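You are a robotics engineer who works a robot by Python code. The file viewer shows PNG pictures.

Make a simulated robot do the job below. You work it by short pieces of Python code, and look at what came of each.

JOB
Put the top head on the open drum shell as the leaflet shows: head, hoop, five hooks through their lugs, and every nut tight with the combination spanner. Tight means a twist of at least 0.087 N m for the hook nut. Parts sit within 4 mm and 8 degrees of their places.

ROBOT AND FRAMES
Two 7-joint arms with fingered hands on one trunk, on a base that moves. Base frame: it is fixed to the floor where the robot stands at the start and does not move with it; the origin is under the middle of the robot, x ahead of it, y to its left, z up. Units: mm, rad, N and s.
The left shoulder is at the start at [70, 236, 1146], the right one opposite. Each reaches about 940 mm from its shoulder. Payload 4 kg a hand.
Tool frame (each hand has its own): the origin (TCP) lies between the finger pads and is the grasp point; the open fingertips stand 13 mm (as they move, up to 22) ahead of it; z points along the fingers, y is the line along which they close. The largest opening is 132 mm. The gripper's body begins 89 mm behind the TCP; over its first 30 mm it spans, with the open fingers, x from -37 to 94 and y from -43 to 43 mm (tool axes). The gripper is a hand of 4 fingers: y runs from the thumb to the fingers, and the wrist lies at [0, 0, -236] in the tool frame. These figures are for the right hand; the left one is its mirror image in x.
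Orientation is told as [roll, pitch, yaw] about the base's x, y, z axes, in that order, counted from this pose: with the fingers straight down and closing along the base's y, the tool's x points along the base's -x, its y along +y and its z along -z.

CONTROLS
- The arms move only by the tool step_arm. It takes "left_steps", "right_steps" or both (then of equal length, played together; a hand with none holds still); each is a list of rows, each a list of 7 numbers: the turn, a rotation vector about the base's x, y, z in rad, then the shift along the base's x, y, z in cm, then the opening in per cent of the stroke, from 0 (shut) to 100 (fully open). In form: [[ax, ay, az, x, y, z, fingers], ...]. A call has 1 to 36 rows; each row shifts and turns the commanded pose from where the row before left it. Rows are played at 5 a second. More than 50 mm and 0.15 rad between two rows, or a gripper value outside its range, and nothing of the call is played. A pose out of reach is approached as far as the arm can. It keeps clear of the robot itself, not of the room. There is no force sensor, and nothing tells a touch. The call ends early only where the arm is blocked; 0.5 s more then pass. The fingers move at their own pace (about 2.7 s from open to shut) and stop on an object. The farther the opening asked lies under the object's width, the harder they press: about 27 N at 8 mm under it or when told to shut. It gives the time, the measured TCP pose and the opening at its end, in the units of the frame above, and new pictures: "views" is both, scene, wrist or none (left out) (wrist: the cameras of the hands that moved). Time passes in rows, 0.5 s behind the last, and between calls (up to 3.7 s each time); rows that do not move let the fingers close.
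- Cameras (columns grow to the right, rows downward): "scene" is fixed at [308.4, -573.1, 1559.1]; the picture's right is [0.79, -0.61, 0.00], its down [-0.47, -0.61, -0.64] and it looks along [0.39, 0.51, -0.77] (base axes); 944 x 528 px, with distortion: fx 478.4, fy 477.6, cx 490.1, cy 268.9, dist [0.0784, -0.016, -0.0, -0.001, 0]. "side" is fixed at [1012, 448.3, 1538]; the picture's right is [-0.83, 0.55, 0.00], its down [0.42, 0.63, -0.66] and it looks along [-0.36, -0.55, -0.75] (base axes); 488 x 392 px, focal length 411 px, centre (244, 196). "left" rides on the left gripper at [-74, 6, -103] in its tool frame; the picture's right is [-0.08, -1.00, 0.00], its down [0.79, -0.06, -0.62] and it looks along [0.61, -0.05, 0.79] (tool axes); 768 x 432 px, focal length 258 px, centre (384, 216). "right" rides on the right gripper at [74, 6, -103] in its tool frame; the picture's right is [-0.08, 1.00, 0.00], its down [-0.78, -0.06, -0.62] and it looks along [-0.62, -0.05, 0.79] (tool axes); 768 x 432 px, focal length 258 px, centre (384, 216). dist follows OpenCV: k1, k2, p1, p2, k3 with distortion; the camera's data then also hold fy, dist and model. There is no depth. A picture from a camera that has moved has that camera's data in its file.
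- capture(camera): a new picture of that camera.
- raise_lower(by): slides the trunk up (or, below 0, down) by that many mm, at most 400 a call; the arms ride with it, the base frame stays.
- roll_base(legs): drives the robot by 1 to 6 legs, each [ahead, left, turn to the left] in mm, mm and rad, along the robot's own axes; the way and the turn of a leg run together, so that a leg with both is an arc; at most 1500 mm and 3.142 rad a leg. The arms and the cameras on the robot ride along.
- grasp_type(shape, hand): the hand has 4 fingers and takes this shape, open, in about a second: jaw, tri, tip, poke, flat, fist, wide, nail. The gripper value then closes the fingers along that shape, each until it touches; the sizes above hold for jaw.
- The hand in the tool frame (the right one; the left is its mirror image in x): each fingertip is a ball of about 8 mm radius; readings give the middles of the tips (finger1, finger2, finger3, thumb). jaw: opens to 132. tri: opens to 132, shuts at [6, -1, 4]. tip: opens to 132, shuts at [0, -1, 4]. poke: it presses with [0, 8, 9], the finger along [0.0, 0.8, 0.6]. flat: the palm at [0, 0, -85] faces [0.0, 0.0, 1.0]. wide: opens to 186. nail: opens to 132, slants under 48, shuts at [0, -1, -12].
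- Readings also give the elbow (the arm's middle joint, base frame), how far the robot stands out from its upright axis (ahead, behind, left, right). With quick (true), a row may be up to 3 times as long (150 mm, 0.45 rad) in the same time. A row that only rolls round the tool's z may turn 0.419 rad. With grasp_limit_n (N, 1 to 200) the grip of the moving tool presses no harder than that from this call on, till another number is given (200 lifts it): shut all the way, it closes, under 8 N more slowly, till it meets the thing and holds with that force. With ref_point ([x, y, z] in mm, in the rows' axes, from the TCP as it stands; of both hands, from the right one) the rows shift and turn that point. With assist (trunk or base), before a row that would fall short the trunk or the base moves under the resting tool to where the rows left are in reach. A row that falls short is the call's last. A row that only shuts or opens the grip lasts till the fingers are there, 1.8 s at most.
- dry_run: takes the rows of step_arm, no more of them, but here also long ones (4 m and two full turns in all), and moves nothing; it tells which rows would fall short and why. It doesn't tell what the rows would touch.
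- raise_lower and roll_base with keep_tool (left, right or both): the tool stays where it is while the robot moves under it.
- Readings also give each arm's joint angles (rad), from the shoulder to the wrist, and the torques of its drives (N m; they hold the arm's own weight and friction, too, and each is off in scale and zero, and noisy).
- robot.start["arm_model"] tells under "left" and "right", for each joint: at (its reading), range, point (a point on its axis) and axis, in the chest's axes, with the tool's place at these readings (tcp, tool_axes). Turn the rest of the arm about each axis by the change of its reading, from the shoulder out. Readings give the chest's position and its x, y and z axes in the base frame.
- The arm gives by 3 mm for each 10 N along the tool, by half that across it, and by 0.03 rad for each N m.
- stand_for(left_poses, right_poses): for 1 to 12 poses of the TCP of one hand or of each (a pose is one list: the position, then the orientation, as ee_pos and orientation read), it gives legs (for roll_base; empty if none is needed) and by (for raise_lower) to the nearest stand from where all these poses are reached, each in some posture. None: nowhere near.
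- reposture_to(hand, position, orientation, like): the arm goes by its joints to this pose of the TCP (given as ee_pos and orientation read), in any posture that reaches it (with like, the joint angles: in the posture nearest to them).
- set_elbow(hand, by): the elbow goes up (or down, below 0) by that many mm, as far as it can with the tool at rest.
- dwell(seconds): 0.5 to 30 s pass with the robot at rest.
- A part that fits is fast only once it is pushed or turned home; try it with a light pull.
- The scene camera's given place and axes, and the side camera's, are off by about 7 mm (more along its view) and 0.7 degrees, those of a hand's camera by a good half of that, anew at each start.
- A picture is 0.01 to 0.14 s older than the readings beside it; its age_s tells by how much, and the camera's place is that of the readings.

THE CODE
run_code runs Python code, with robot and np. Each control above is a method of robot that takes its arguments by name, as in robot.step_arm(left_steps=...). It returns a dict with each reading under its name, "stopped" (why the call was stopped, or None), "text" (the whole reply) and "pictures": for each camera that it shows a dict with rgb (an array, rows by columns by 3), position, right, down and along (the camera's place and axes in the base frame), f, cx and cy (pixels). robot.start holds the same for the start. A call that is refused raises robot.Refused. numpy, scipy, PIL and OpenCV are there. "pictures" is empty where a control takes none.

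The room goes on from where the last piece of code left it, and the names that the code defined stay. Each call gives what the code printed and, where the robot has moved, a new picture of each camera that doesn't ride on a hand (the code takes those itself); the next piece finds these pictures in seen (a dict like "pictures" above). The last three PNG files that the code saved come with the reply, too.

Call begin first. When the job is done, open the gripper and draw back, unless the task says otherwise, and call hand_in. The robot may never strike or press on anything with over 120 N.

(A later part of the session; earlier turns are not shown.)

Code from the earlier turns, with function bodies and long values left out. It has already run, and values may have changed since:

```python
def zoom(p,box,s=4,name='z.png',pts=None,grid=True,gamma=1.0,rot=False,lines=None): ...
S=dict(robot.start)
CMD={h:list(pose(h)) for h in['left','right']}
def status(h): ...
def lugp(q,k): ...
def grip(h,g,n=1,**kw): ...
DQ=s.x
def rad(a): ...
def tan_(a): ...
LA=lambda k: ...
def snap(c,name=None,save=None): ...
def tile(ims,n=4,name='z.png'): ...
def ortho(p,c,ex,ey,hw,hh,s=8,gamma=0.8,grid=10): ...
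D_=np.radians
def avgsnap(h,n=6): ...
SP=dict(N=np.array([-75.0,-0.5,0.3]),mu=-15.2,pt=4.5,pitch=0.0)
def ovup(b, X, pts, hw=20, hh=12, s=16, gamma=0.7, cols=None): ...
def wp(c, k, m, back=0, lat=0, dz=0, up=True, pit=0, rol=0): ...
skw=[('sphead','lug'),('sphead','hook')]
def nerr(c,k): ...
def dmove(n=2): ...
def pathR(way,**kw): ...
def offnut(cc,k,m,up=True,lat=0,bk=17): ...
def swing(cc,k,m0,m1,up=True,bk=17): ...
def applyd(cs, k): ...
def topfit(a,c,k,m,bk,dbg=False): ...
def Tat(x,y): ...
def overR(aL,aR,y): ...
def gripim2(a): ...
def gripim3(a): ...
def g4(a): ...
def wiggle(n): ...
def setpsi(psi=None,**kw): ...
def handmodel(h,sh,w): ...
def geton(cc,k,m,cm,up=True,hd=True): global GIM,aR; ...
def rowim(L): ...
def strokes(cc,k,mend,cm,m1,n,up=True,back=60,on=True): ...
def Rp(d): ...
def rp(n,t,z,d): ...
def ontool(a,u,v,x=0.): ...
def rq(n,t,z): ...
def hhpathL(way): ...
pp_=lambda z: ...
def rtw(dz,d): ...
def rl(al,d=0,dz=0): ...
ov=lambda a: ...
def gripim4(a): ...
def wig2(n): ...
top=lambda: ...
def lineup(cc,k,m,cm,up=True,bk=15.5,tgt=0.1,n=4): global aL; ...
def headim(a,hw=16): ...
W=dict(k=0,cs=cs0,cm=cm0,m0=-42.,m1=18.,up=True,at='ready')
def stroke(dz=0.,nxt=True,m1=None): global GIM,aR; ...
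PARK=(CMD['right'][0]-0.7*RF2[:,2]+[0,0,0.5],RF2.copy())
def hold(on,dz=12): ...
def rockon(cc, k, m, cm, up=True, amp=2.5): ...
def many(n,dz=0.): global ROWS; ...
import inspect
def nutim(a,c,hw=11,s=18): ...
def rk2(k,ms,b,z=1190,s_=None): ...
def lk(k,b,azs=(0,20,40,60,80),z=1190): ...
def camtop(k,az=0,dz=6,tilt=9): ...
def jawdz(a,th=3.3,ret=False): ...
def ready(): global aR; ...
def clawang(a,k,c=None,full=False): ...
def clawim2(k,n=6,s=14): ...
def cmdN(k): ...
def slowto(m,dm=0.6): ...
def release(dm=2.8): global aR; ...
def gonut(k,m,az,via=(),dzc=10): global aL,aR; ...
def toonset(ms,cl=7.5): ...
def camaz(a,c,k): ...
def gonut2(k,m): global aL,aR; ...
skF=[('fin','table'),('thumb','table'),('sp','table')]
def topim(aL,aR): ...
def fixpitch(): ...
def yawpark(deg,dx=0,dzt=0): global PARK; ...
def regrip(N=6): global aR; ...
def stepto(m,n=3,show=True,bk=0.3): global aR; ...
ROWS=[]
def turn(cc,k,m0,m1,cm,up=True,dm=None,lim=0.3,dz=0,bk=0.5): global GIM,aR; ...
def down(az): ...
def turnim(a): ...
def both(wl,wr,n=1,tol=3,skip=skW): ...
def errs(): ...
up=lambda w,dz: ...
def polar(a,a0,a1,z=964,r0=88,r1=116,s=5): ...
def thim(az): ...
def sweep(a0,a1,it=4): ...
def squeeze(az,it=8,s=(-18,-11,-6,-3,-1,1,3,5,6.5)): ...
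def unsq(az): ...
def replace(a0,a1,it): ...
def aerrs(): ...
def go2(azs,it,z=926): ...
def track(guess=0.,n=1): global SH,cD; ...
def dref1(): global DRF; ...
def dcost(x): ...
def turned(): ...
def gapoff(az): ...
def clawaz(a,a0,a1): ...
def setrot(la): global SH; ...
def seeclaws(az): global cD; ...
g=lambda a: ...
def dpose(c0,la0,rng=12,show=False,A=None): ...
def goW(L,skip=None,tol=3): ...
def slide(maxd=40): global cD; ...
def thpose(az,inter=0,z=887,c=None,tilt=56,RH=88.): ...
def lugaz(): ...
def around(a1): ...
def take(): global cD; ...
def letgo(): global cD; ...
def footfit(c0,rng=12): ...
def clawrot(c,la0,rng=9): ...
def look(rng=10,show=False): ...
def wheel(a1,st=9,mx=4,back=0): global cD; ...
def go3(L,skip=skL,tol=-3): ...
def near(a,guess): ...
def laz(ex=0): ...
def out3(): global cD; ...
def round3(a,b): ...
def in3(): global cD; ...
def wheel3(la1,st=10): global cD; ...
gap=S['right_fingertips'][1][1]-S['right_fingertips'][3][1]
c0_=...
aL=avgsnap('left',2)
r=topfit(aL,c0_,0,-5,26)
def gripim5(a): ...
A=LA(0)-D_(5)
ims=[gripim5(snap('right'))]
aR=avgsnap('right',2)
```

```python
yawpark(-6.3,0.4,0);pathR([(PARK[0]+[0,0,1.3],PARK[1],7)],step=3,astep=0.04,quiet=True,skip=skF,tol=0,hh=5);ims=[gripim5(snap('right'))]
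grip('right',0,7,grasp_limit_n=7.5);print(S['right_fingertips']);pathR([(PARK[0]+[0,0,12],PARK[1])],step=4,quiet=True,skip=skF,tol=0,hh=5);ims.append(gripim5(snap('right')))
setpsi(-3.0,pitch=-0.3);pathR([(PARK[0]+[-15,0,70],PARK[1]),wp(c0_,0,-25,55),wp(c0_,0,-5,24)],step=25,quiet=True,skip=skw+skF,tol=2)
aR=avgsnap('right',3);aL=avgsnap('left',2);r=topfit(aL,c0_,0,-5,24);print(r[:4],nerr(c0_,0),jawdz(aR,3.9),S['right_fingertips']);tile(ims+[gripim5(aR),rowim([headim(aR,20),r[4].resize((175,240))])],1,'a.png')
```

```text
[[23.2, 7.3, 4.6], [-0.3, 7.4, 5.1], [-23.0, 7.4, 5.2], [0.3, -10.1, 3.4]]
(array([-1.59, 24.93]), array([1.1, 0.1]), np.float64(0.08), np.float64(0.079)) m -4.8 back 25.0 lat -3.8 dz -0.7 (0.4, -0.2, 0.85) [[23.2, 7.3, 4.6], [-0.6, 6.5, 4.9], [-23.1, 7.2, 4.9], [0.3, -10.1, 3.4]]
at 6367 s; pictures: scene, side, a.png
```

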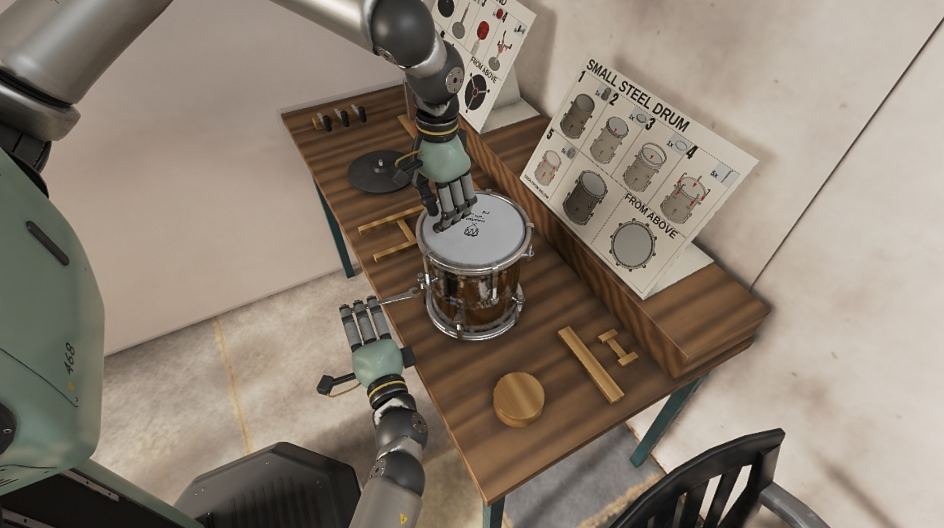

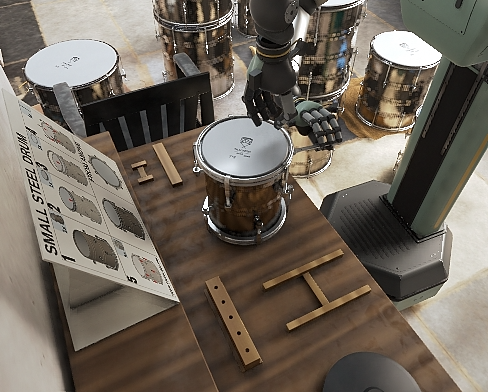

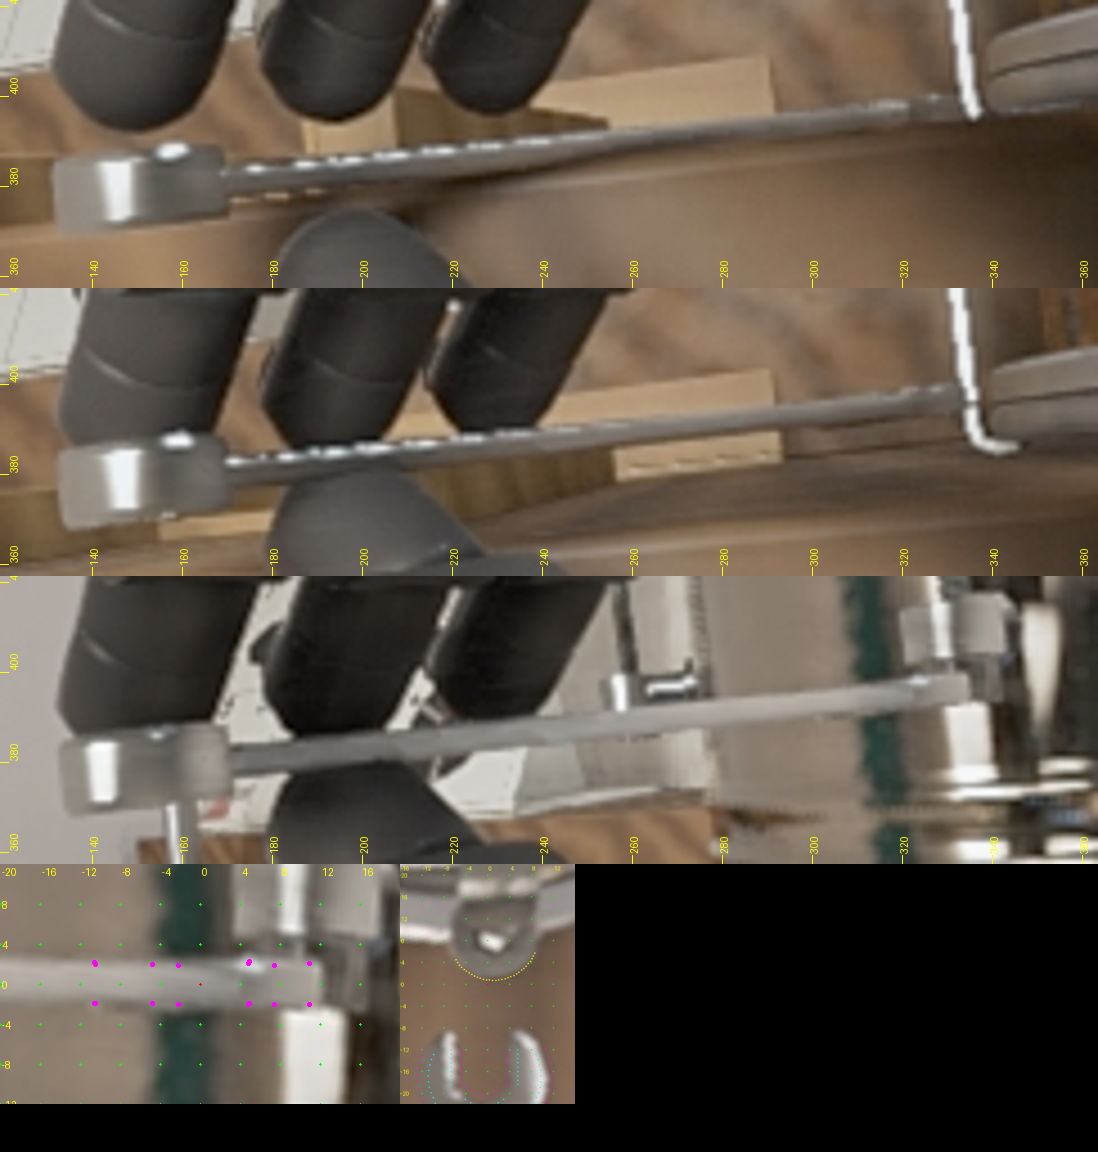

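```python
setpsi(-3.6,pitch=-0.45)
def ready():
    global aR
    d=dmove(1)
    if abs(d[2])>0.15 or np.hypot(*d[:2])>0.3:print('drum had moved',d,end='; ');W['cs'],W['cm']=applyd([W['cs'],W['cm']],W['k']);W['m0']-=d[2]*0
    W['cs'],W['cm'],i0=lineup(W['cs'],W['k'],W['m0'],W['cm'],W['up']);aR=avgsnap('right',2);fixpitch();W['at']='ready';return [i0.resize((175,240)),headim(aR)]
def fixpitch():
    dz,d0,sc=jawdz(aR,3.9)
    if sc>0.6 and abs(dz)<3.5:setpsi(pitch=float(np.clip(SP['pitch']-dz/2.16,-2.5,2.5)))
    print('jaw dz',dz,sc,'pitch',round(SP['pitch'],2),end='; ')
gonut2(0,-5);W['m1']=18.;W['cs'][2]-=0.6;many(3)
```

```text
(array([-2.32, 21.04]), array([ 1.1, -0. ]), np.float64(0.08), np.float64(0.078))
top [ 0.52 15.58]; jaw dz 0.0 0.867 pitch -0.45; claw (-2.5, -3.25) -2.4 cs [ 1. -2.  0.]
rock: drum gave [0. 0.] [ 0. -0.]
18.0 m 18.0 back 1.1 lat 1.2 dz -2.3 drum [0.   0.   0.02] claw (13.25, 10.0) -1.7 gap 14.0
top [-0.08 15.41]; jaw dz 0.4 0.871 pitch -0.64; rock: drum gave [-0. -0.] [-0. -0.]
18.0 m 18.1 back 0.2 lat -0.2 dz -1.2 drum [-0.   -0.01  0.  ] claw (12.0, 9.75) -0.8 gap 10.9
PADS SINK
Traceback (most recent call last):
  File "code832", line 11, in <module>
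    gonut2(0,-5);W['m1']=18.;W['cs'][2]-=0.6;many(3)
                                             ~~~~^^^
  File "code735", line 5, in many
    st=stroke(dz if i==0 else 0)
  File "code721", line 26, in stroke
    hold(False);W['m'],stop=turn(W['cs'],k,W['m0']+1,m1 or W['m1'],W['cm'],up)
                            ~~~~^^^^^^^^^^^^^^^^^^^^^^^^^^^^^^^^^^^^^^^^^^^^^^
  File "code795", line 14, in turn
    if gap<11.3:W['m']=m;print('PADS SINK');raise Stop()
                                            ^^^^^^^^^^^^
Stop
at 6396 s; pictures: scene, side, a.png, z.png
```

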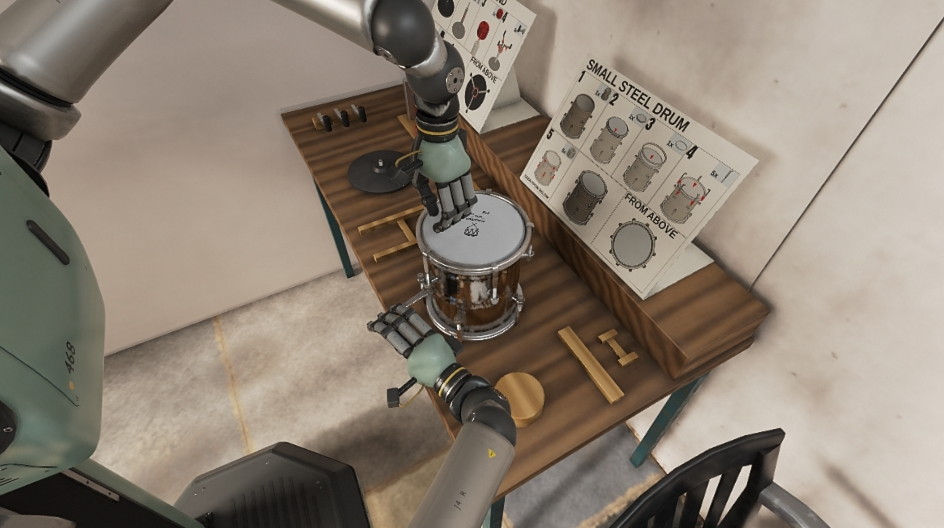

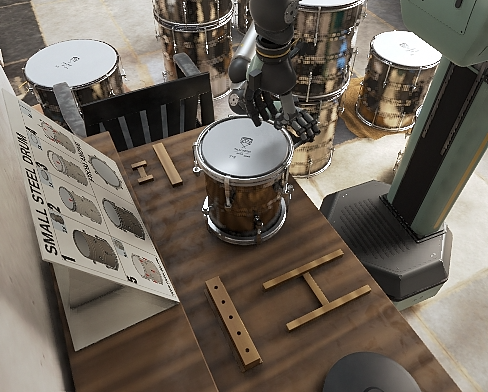

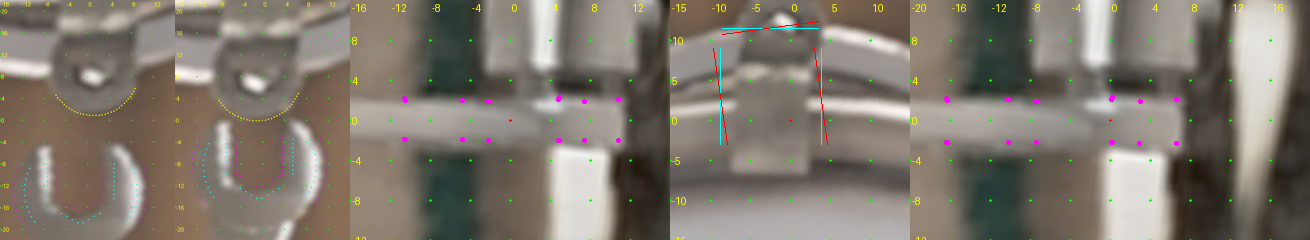

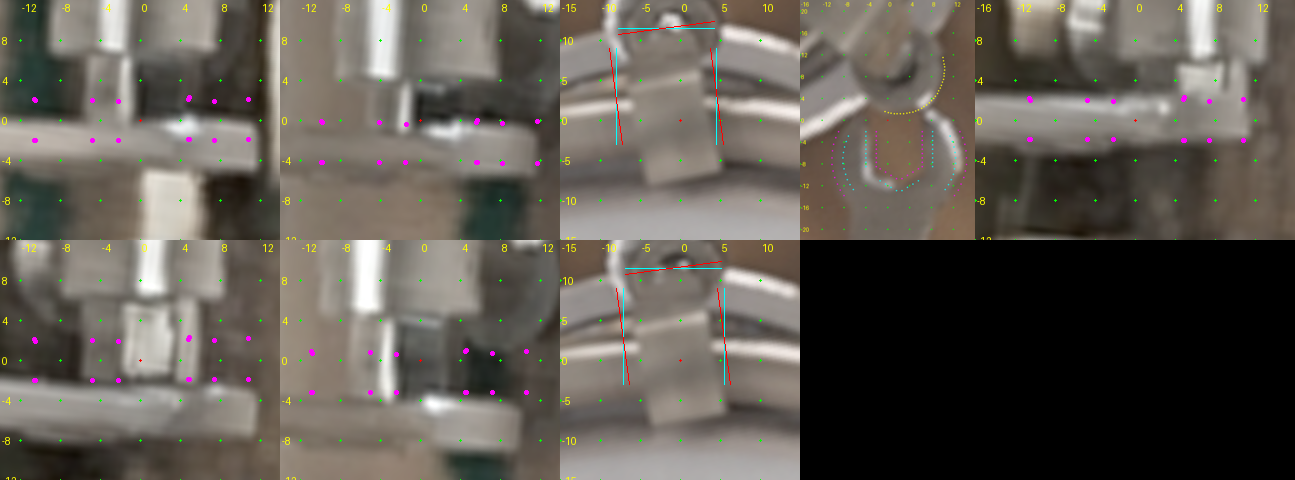

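```python
def repark(N,back=40):
    global aR
    A=LA(W['k'])+D_(W['m']);pathR([wp(W['cs'],W['k'],W['m'],b) for b in(8,20,back)],step=10,quiet=True,skip=skw,tol=2)
    pathR([(PARK[0]+[-15,0,80],PARK[1]),(PARK[0]+[0,0,14],PARK[1])],step=25,quiet=True,skip=skw+skF,tol=2);ims=[gripim5(snap('right'))]
    pathR([(PARK[0]+[0,0,1.3],PARK[1])],step=3,quiet=True,skip=skF,tol=0,hh=5);grip('right',7,3,grasp_limit_n=N);aR=avgsnap('right',2);ims.append(gripim5(aR));print(S['right_fingertips']);return ims
tile(repark(4.5),1,'a.png')
```

```text
[[22.7, 12.1, 4.4], [-0.5, 13.7, 6.3], [-23.3, 13.2, 5.1], [0.9, -14.1, 4.2]]
at 6405 s; pictures: scene, side, a.png
```

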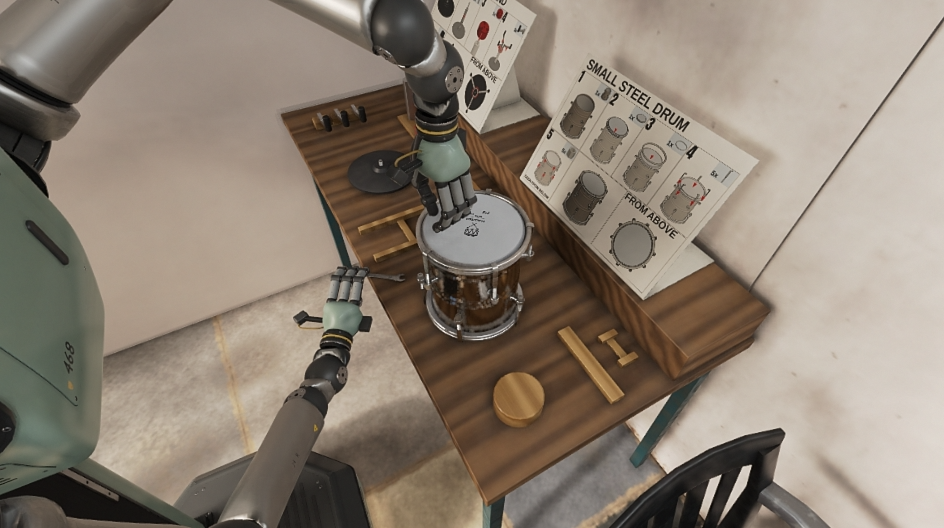

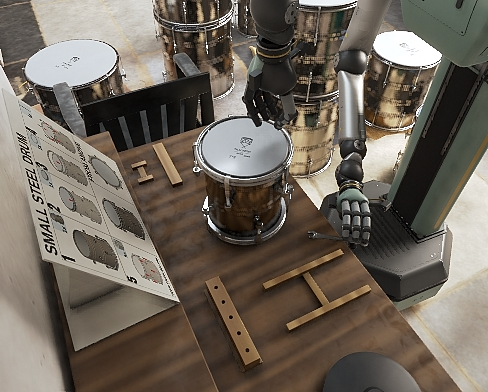

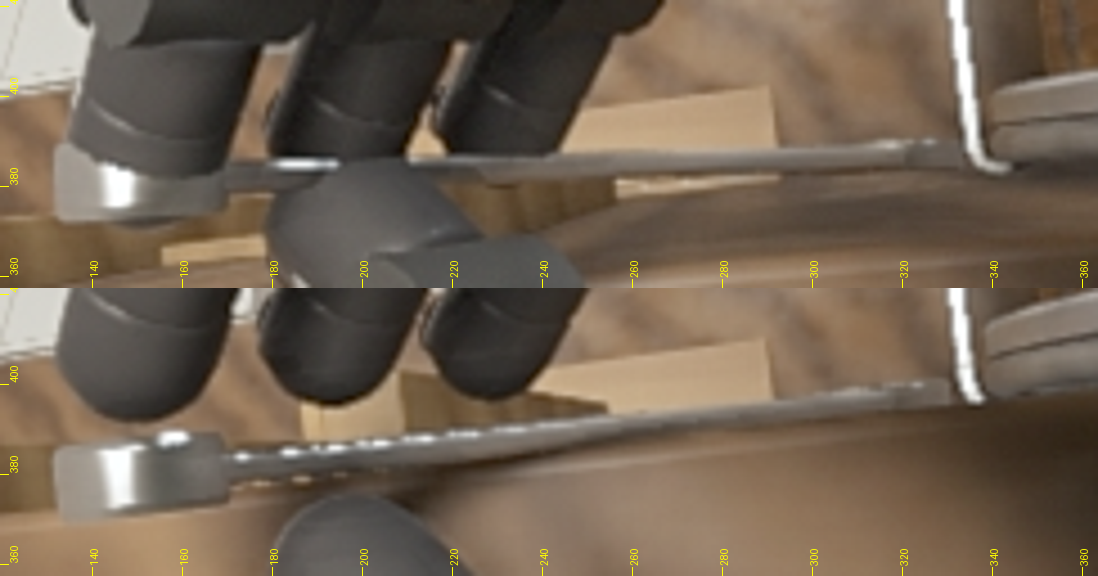

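```python
def gapR():return round(S['right_fingertips'][1][1]-S['right_fingertips'][3][1],1)
def pickup(N):
    global aR
    grip('right',0,9,grasp_limit_n=N);print(S['right_fingertips']);pathR([(PARK[0]+[0,0,12],PARK[1])],step=4,quiet=True,skip=skF,tol=0,hh=5);aR=avgsnap('right',2);print('gap',gapR());return gripim5(aR)
def stroke(dz=0.,nxt=True,m1=None):
    global aR,GIM
    k,up=W['k'],W['up'];W['cs']=W['cs']+[0,0,dz];GIM=[]
    try:
        for tr in range(2):
            ok=rockon(W['cs'],k,W['m0'],W['cm'],up);aR=avgsnap('right',2);GIM.append(headim(aR,14));W['at']='on';W['m']=W['m0']+1;j=jawdz(aR,3.9);print('on: dz',j,'gap',gapR(),end='; ')
            if not ok:print('NOT ON');W['at']='stuck';return 'stuck'
            if j[0]>-2.6:break
            if tr:print('jaw low');return 'low'
            offnut(W['cs'],k,W['m0'],up=up);aR=avgsnap('right',2);dz_=jawdz(aR,3.9)[0];setpsi(pitch=float(np.clip(SP['pitch']-dz_/2.16,-2.5,3.5)));GIM+=ready()
        W['m'],stop=turn(W['cs'],k,W['m0']+1,m1 or W['m1'],W['cm'],up)
        if stop:return 'tight'
        if nxt:offnut(W['cs'],k,W['m']-2,up=up);W['m0']=W['m']-61.;swing(W['cs'],k,W['m']-2,W['m0'],up=up);GIM+=ready()
        return 'on'
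    finally:
        if GIM:ROWS.append(rowim(GIM));tile(ROWS,1)
i0=pickup(4);setpsi(-3.3,pitch=-0.3);W['cs'],W['cm']=applyd([W['cs'],W['cm']],0) if dmove(2) is not None else 0
pathR([(PARK[0]+[-15,0,70],PARK[1]),wp(c0_,0,-35,55),wp(c0_,0,-43,30,0,-9)],step=25,quiet=True,skip=skw+skF,tol=2);aR=avgsnap('right',4);print(camaz(aR,c0_,0)%360-360);tile([i0,gripim5(aR),ovup(aR,c0_,np.zeros((0,3)),13,9,16)],1,'b.png')
gonut2(0,-43);W['m1']=18.;W['cs'][2]-=0.2;W['n']=1;print(gapR())
```

```text
[[22.2, 7.5, 5.3], [0.3, 7.7, 6.1], [-22.5, 8.5, 4.8], [0.0, -9.8, 3.9]]
gap 17.3
-25.67616139857421
(array([-3.99, 19.54]), array([ 0.7, -0.4]), np.float64(0.084), np.float64(0.079))
top [ 0.29 16.81]; jaw dz -3.8 0.905 pitch -0.3; claw (12.5, 10.5) -0.8 cs [-2.2 -3.2  0. ]
17.3
at 6412 s; pictures: scene, side, b.png, a.png
```

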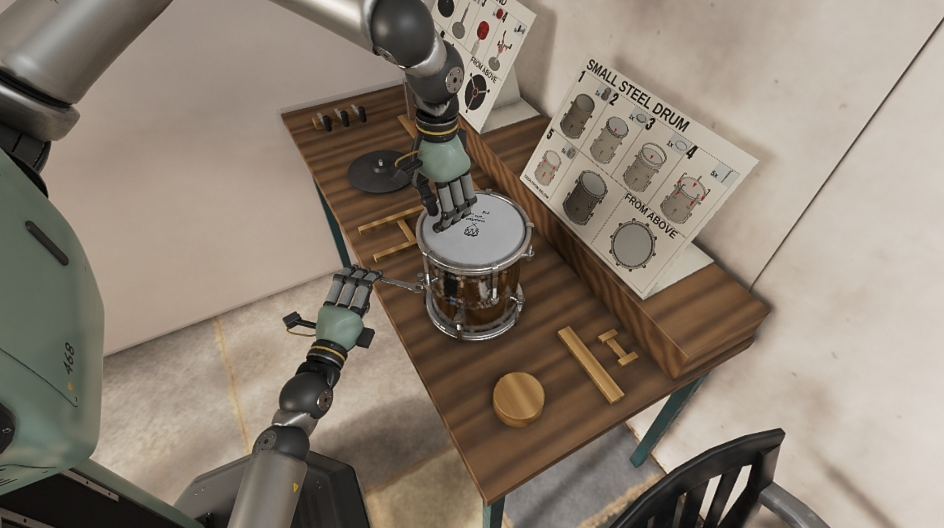

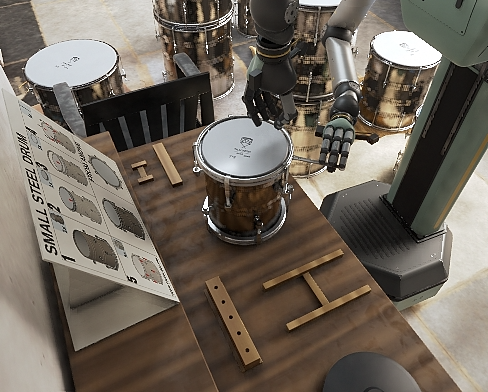

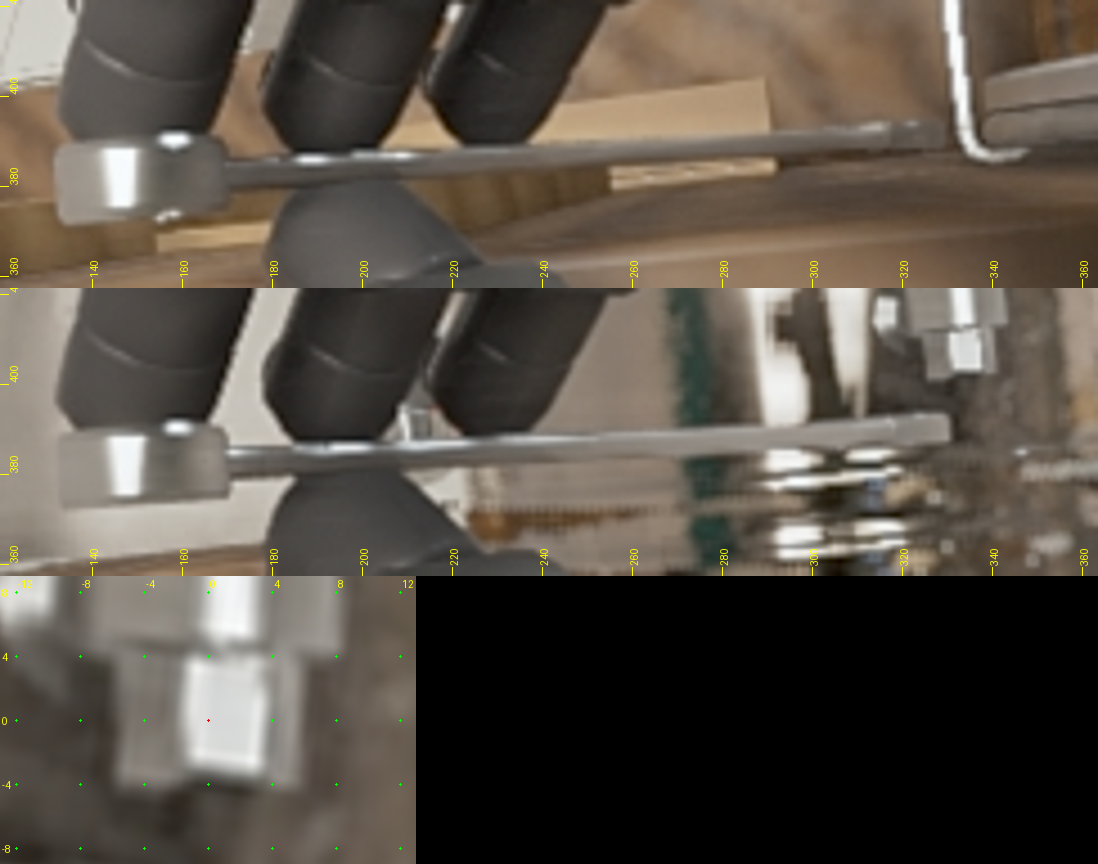

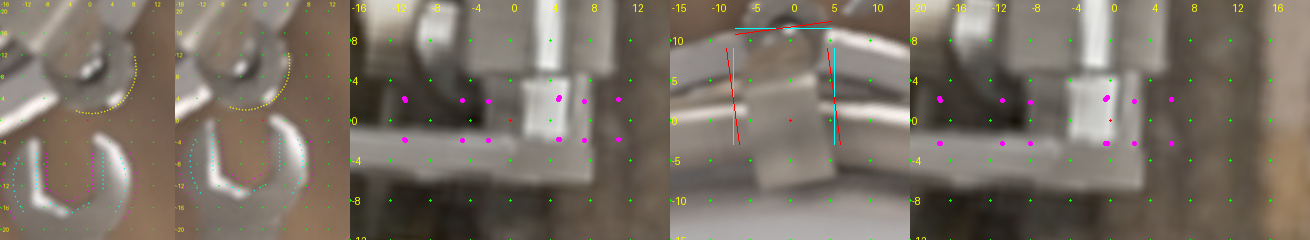

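```python
setpsi(-2.2,pitch=1.45)
def fixpitch():
    dz,d0,sc=jawdz(aR,3.9)
    if sc>0.6 and abs(dz)<4.5:setpsi(pitch=float(np.clip(SP['pitch']-dz/2.16,-2.5,4)))
    print('jaw dz',dz,sc,'pitch',round(SP['pitch'],2),end='; ')
gonut2(0,-43);W['m1']=18.;W['n']=1;W['cs'][2]-=0.1;many(2);gripim5(aR).save('b.png')
```

```text
(array([-3.26, 21.07]), array([ 0.5, -0.5]), np.float64(0.082), np.float64(0.077))
top [ 0.06 15.54]; jaw dz 0.8 0.898 pitch 1.08; claw (12.0, 10.5) -0.8 cs [-1.3 -3.2  0. ]
rock: drum gave [0. 0.] [0. 0.]
on: dz (-5.0, 0.4, 0.917) gap 12.3; top [ 2.67 16.6 ]; top [ 0.88 16.08]; top [ 0.68 15.97]; jaw dz -2.6 0.838 pitch 4.0; rock: drum gave [0. 0.] [0. 0.]
on: dz (-5.0, 1.6, 0.766) gap 10.9; jaw low
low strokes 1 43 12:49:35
at 6432 s; pictures: scene, side, a.png, z.png, b.png
```

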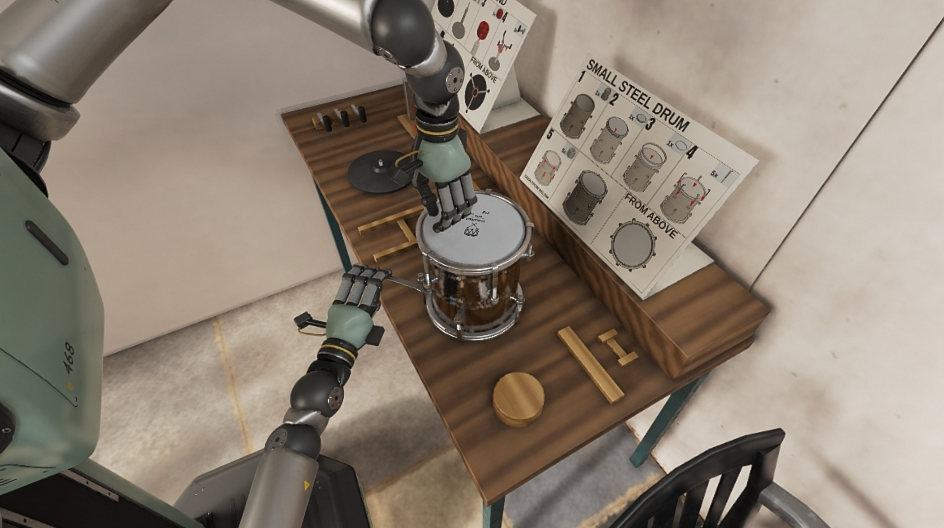

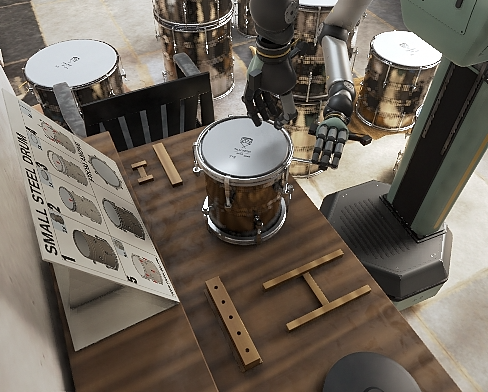

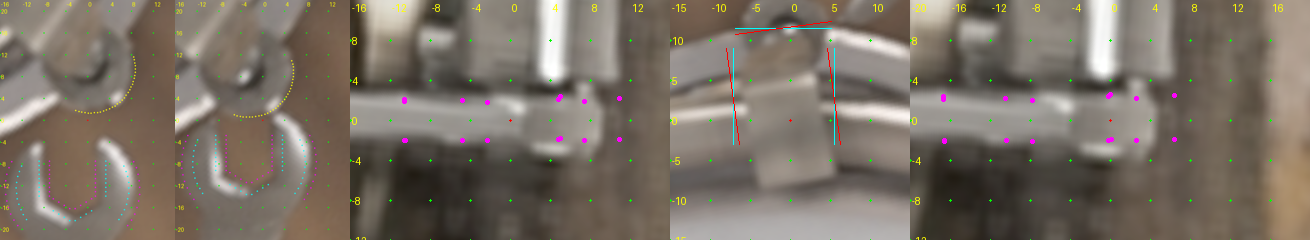

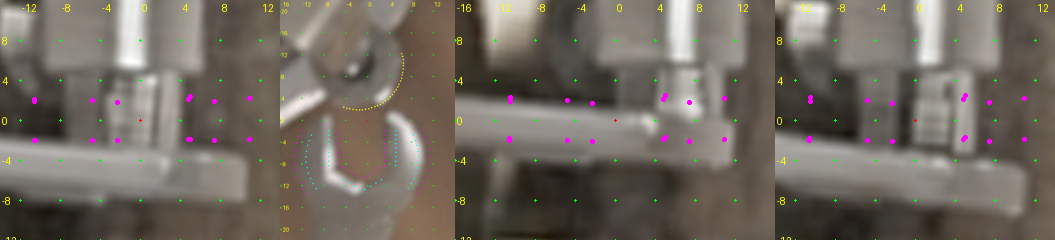

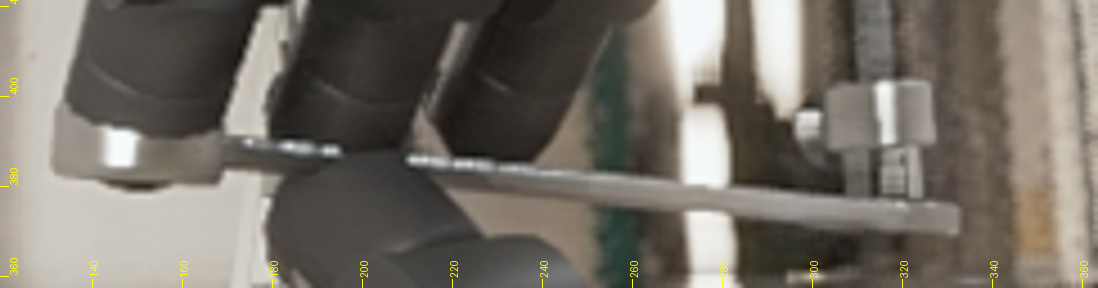

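```python
ims=repark(6);tile(ims,1,'a.png')
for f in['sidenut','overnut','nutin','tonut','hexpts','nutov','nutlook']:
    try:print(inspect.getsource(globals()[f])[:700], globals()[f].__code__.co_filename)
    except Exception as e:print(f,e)
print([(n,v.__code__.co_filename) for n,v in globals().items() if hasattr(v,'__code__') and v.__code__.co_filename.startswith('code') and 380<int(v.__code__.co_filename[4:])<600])
```

```text
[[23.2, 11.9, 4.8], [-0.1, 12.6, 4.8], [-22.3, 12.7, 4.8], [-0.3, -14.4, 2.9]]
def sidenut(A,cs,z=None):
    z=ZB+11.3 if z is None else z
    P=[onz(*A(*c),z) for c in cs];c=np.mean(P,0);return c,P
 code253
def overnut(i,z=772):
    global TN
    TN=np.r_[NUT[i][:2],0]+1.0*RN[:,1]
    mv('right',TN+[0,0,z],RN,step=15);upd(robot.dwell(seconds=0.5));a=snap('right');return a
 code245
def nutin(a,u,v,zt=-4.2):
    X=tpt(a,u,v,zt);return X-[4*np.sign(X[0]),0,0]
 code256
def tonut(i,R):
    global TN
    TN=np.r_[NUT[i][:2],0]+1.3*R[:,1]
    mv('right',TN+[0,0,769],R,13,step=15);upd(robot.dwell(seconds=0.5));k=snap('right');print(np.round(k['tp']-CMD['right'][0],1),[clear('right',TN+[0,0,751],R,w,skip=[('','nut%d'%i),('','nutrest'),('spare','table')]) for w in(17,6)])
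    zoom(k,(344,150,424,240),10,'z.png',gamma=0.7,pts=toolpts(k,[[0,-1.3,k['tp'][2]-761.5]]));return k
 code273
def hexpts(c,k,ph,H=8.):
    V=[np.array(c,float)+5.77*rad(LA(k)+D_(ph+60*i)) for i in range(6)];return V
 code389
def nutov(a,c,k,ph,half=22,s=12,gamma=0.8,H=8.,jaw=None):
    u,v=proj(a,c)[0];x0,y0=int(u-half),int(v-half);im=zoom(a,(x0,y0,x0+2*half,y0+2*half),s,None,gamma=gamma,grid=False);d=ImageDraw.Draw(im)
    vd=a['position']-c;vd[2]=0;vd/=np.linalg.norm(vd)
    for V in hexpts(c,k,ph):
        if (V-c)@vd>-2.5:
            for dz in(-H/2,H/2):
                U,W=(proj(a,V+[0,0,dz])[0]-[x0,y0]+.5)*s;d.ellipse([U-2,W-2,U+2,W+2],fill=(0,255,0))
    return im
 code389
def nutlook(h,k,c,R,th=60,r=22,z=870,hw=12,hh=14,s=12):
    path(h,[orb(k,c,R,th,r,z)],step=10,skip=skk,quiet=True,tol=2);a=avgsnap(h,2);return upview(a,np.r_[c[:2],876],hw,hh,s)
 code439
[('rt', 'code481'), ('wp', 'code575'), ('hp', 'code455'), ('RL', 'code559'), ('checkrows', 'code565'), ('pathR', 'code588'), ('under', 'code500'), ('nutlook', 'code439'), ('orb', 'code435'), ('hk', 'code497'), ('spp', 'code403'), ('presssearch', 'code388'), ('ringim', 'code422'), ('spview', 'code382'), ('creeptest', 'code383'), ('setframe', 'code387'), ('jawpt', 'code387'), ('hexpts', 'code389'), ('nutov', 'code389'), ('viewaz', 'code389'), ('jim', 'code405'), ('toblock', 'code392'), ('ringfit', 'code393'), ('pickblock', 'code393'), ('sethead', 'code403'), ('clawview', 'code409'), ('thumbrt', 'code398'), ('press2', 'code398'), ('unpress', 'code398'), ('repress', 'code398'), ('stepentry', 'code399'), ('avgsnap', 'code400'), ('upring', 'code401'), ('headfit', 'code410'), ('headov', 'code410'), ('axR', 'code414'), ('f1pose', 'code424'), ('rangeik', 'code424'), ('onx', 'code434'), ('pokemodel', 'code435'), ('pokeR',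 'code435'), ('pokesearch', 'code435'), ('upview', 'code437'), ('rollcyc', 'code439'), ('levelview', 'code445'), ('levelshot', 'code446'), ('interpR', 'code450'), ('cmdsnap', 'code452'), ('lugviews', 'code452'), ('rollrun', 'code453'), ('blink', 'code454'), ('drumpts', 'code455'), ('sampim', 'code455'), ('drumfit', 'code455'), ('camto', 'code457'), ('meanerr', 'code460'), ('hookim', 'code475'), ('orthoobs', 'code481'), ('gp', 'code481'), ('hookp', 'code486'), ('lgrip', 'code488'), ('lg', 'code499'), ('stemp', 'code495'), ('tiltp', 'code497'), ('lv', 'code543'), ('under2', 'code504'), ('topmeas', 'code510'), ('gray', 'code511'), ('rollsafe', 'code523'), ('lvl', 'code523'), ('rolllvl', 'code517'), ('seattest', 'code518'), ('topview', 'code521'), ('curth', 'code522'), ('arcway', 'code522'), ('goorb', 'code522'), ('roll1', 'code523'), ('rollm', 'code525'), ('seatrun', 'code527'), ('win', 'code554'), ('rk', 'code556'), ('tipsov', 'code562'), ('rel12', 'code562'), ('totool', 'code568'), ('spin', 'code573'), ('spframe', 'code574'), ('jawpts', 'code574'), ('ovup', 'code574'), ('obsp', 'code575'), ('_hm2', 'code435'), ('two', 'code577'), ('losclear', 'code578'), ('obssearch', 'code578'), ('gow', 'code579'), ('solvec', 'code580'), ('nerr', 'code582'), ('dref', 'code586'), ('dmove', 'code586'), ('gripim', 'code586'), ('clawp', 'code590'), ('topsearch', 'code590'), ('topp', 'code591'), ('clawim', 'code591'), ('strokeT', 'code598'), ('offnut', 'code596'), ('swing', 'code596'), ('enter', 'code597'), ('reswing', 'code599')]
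at 6439 s; pictures: scene, side, a.png
```

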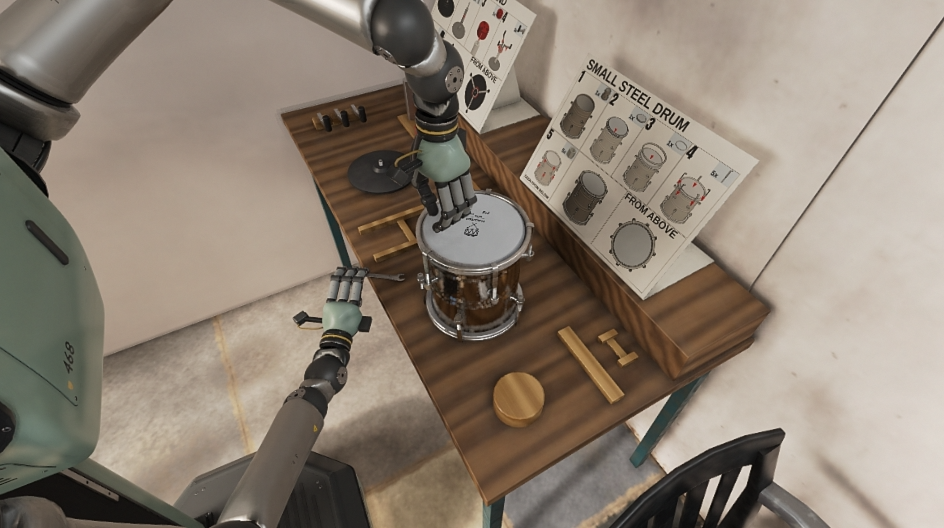

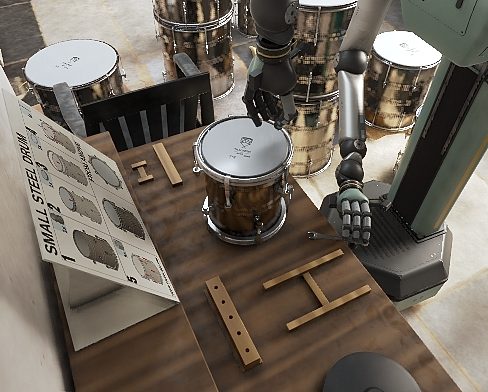

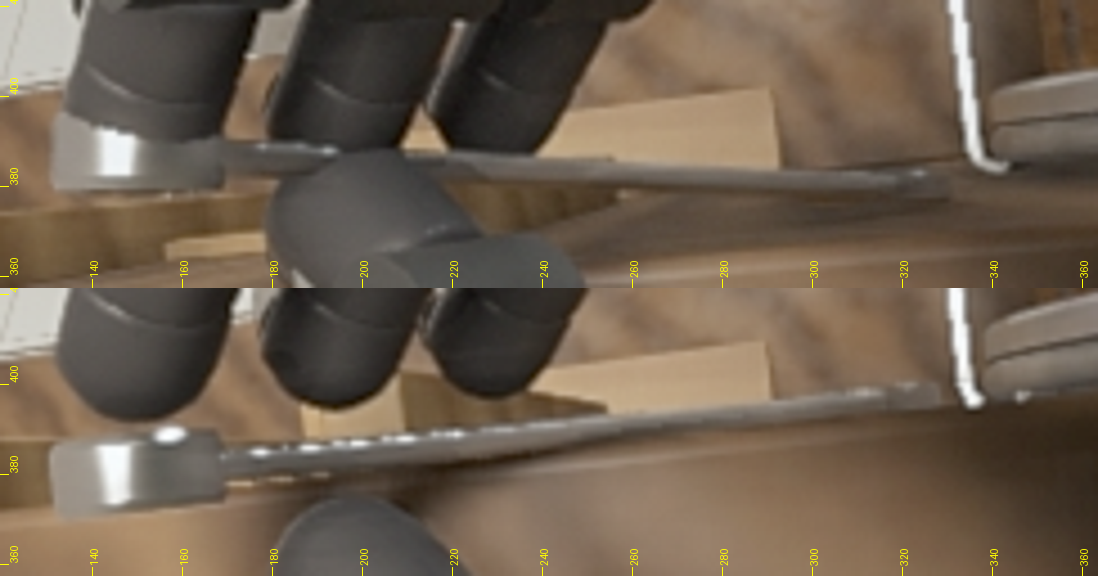

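```python
import inspect,time
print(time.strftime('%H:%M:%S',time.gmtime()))
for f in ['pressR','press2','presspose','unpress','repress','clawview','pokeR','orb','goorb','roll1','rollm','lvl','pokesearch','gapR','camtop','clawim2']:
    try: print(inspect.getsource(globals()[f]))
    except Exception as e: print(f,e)
status()
```

```text
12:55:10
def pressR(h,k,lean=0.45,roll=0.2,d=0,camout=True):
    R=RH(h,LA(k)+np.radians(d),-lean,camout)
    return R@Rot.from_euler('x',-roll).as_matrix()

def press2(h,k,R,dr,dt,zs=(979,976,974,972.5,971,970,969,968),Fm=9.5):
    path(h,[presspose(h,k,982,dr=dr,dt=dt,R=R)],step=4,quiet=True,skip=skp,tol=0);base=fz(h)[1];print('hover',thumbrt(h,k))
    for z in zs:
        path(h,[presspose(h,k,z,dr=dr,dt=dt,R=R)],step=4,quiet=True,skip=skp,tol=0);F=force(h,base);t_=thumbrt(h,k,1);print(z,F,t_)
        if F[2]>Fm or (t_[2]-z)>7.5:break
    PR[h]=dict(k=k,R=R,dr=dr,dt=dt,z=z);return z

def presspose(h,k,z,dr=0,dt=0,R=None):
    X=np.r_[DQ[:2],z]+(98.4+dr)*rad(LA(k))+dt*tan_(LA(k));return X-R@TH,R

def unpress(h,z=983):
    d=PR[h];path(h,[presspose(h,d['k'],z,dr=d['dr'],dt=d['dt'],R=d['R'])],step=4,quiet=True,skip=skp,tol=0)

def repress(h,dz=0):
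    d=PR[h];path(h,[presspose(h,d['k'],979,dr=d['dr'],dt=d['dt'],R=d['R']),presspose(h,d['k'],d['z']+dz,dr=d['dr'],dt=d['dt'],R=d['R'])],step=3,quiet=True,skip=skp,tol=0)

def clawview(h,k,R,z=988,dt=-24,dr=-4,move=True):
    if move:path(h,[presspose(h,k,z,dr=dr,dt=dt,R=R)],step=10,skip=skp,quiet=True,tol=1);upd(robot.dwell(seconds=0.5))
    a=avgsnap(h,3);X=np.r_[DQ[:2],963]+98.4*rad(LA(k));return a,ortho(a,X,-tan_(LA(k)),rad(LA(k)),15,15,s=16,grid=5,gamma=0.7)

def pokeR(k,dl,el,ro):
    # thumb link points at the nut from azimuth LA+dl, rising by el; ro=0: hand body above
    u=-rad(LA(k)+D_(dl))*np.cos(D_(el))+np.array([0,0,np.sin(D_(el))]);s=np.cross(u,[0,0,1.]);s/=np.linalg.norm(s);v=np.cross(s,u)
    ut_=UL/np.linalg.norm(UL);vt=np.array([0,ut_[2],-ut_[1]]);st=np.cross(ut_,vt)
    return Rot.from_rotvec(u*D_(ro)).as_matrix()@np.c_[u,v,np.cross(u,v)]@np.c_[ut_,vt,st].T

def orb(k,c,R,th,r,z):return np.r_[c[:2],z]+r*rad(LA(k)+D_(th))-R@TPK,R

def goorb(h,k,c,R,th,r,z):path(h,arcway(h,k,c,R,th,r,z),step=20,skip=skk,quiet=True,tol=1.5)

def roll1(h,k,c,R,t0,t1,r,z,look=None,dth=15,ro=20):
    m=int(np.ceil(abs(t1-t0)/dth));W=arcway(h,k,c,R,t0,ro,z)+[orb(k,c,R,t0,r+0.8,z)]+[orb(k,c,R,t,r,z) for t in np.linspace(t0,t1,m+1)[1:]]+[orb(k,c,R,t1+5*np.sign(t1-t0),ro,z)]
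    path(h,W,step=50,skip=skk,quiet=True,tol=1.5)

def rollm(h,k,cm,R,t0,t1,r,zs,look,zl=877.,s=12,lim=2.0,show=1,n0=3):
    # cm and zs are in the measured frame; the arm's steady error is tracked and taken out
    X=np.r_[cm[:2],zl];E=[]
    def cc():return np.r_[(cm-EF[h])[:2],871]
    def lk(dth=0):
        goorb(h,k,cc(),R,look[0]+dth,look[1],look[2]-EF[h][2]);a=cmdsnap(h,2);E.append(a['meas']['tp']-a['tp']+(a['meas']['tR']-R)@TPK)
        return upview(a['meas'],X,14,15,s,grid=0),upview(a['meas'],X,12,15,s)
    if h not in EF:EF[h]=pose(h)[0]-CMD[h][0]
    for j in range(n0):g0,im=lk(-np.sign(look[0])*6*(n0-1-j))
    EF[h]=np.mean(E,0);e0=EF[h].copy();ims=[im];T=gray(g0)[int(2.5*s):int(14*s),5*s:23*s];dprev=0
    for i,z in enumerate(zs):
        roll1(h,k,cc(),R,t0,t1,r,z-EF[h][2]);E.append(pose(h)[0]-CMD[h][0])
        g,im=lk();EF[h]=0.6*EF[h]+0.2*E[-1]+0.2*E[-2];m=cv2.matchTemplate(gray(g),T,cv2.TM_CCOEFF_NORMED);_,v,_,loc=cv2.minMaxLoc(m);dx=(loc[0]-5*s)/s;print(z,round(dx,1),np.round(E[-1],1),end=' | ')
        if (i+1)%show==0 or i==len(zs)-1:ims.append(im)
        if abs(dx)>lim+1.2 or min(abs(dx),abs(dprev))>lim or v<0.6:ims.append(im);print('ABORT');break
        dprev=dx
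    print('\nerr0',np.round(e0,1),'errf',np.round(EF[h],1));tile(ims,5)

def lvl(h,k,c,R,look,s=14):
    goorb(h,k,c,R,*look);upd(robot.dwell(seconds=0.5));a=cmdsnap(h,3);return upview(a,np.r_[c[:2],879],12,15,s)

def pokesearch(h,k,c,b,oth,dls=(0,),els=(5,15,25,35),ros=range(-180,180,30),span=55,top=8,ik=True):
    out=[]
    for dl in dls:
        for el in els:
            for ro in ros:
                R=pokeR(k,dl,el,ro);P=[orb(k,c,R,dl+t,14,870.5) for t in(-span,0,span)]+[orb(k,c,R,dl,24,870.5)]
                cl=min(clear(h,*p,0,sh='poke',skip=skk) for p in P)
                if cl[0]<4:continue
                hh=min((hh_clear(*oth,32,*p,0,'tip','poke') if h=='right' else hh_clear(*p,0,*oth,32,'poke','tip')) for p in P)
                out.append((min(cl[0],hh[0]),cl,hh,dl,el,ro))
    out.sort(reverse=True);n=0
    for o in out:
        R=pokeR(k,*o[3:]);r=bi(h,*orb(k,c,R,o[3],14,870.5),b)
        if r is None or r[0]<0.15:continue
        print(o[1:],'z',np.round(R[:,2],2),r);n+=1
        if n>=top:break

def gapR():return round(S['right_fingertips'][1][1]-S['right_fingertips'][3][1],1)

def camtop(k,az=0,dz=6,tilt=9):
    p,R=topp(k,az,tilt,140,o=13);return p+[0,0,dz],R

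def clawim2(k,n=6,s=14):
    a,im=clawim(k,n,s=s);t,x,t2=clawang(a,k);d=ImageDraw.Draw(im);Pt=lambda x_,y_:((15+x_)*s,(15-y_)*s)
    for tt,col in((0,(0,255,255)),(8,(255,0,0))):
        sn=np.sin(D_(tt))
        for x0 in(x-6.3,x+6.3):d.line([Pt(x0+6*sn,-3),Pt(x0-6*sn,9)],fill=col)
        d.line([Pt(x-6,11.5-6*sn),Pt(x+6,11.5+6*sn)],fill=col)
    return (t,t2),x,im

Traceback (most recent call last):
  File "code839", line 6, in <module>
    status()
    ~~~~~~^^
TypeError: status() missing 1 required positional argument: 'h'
at 6439 s; pictures: none, as the robot has not moved
```

```python
import linecache
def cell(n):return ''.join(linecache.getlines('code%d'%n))
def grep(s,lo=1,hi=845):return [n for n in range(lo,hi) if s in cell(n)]
g=grep('rollm(');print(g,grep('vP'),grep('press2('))
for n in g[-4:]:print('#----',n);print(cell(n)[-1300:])
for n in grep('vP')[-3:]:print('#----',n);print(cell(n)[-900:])
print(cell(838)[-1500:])
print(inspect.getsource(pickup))
```

```text
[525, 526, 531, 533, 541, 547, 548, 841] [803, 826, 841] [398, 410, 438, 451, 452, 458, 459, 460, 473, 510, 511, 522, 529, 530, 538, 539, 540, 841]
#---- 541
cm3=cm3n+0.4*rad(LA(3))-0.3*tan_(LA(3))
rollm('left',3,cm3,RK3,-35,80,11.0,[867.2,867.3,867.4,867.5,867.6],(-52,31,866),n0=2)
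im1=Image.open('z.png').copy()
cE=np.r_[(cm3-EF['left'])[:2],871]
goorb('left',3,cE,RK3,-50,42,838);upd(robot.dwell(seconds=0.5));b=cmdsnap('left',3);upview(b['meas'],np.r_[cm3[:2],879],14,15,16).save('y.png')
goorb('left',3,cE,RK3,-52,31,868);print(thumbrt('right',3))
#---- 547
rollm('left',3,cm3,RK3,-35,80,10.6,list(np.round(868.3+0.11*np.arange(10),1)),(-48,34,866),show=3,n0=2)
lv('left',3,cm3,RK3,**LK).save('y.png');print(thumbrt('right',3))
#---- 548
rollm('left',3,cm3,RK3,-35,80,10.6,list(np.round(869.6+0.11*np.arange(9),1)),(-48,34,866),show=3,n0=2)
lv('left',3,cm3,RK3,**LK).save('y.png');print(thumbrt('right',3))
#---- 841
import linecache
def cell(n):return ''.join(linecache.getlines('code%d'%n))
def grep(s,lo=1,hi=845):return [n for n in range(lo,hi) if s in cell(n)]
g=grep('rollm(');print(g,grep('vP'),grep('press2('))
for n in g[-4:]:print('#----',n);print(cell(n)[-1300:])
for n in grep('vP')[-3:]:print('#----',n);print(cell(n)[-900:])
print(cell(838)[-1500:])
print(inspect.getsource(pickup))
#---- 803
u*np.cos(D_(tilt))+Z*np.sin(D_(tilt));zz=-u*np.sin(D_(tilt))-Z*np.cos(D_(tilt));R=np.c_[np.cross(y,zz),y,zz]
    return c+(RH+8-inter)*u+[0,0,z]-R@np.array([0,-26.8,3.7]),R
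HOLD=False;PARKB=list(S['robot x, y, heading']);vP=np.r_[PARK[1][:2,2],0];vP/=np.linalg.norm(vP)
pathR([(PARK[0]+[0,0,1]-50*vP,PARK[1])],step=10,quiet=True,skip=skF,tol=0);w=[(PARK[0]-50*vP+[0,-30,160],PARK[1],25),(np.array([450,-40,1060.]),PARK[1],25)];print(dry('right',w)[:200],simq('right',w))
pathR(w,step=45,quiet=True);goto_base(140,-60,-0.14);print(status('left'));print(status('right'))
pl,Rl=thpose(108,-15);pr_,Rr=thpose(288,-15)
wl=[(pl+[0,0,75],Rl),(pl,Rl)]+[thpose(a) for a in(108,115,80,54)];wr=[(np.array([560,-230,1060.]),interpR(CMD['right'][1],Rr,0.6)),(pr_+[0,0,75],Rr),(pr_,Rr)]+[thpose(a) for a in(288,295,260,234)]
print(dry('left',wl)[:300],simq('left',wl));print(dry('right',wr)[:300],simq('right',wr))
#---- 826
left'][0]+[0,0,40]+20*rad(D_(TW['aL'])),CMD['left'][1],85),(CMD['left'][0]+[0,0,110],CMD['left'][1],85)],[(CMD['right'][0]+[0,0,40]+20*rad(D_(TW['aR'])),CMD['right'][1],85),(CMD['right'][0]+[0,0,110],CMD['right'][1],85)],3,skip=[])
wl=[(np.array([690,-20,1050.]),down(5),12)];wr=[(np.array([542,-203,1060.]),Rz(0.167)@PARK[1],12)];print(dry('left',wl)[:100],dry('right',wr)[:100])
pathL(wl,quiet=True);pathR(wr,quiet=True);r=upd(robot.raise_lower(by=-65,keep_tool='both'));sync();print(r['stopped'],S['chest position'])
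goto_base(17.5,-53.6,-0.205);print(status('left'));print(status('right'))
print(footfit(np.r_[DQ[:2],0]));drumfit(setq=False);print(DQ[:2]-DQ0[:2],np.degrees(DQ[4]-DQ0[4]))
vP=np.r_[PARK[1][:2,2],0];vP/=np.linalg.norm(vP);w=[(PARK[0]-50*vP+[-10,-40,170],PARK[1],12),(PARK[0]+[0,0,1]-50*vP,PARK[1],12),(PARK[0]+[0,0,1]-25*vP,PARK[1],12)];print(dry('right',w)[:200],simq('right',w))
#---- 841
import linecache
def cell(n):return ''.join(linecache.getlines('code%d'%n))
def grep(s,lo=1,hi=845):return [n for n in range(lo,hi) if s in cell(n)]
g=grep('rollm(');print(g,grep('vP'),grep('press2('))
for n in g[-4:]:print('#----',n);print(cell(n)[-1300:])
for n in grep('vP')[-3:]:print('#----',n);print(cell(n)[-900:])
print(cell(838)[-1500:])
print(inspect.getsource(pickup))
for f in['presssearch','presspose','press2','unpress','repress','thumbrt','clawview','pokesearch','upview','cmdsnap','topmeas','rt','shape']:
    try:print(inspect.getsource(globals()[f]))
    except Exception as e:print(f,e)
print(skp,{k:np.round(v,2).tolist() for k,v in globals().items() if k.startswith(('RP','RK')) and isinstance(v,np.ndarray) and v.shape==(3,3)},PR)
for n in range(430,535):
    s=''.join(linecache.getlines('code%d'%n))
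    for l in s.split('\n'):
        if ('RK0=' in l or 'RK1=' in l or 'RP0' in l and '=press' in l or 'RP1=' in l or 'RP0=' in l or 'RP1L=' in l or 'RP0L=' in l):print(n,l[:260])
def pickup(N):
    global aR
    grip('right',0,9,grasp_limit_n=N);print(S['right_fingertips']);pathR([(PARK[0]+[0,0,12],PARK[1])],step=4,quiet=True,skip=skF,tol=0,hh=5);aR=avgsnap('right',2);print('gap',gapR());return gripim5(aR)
at 6439 s; pictures: none, as the robot has not moved
```

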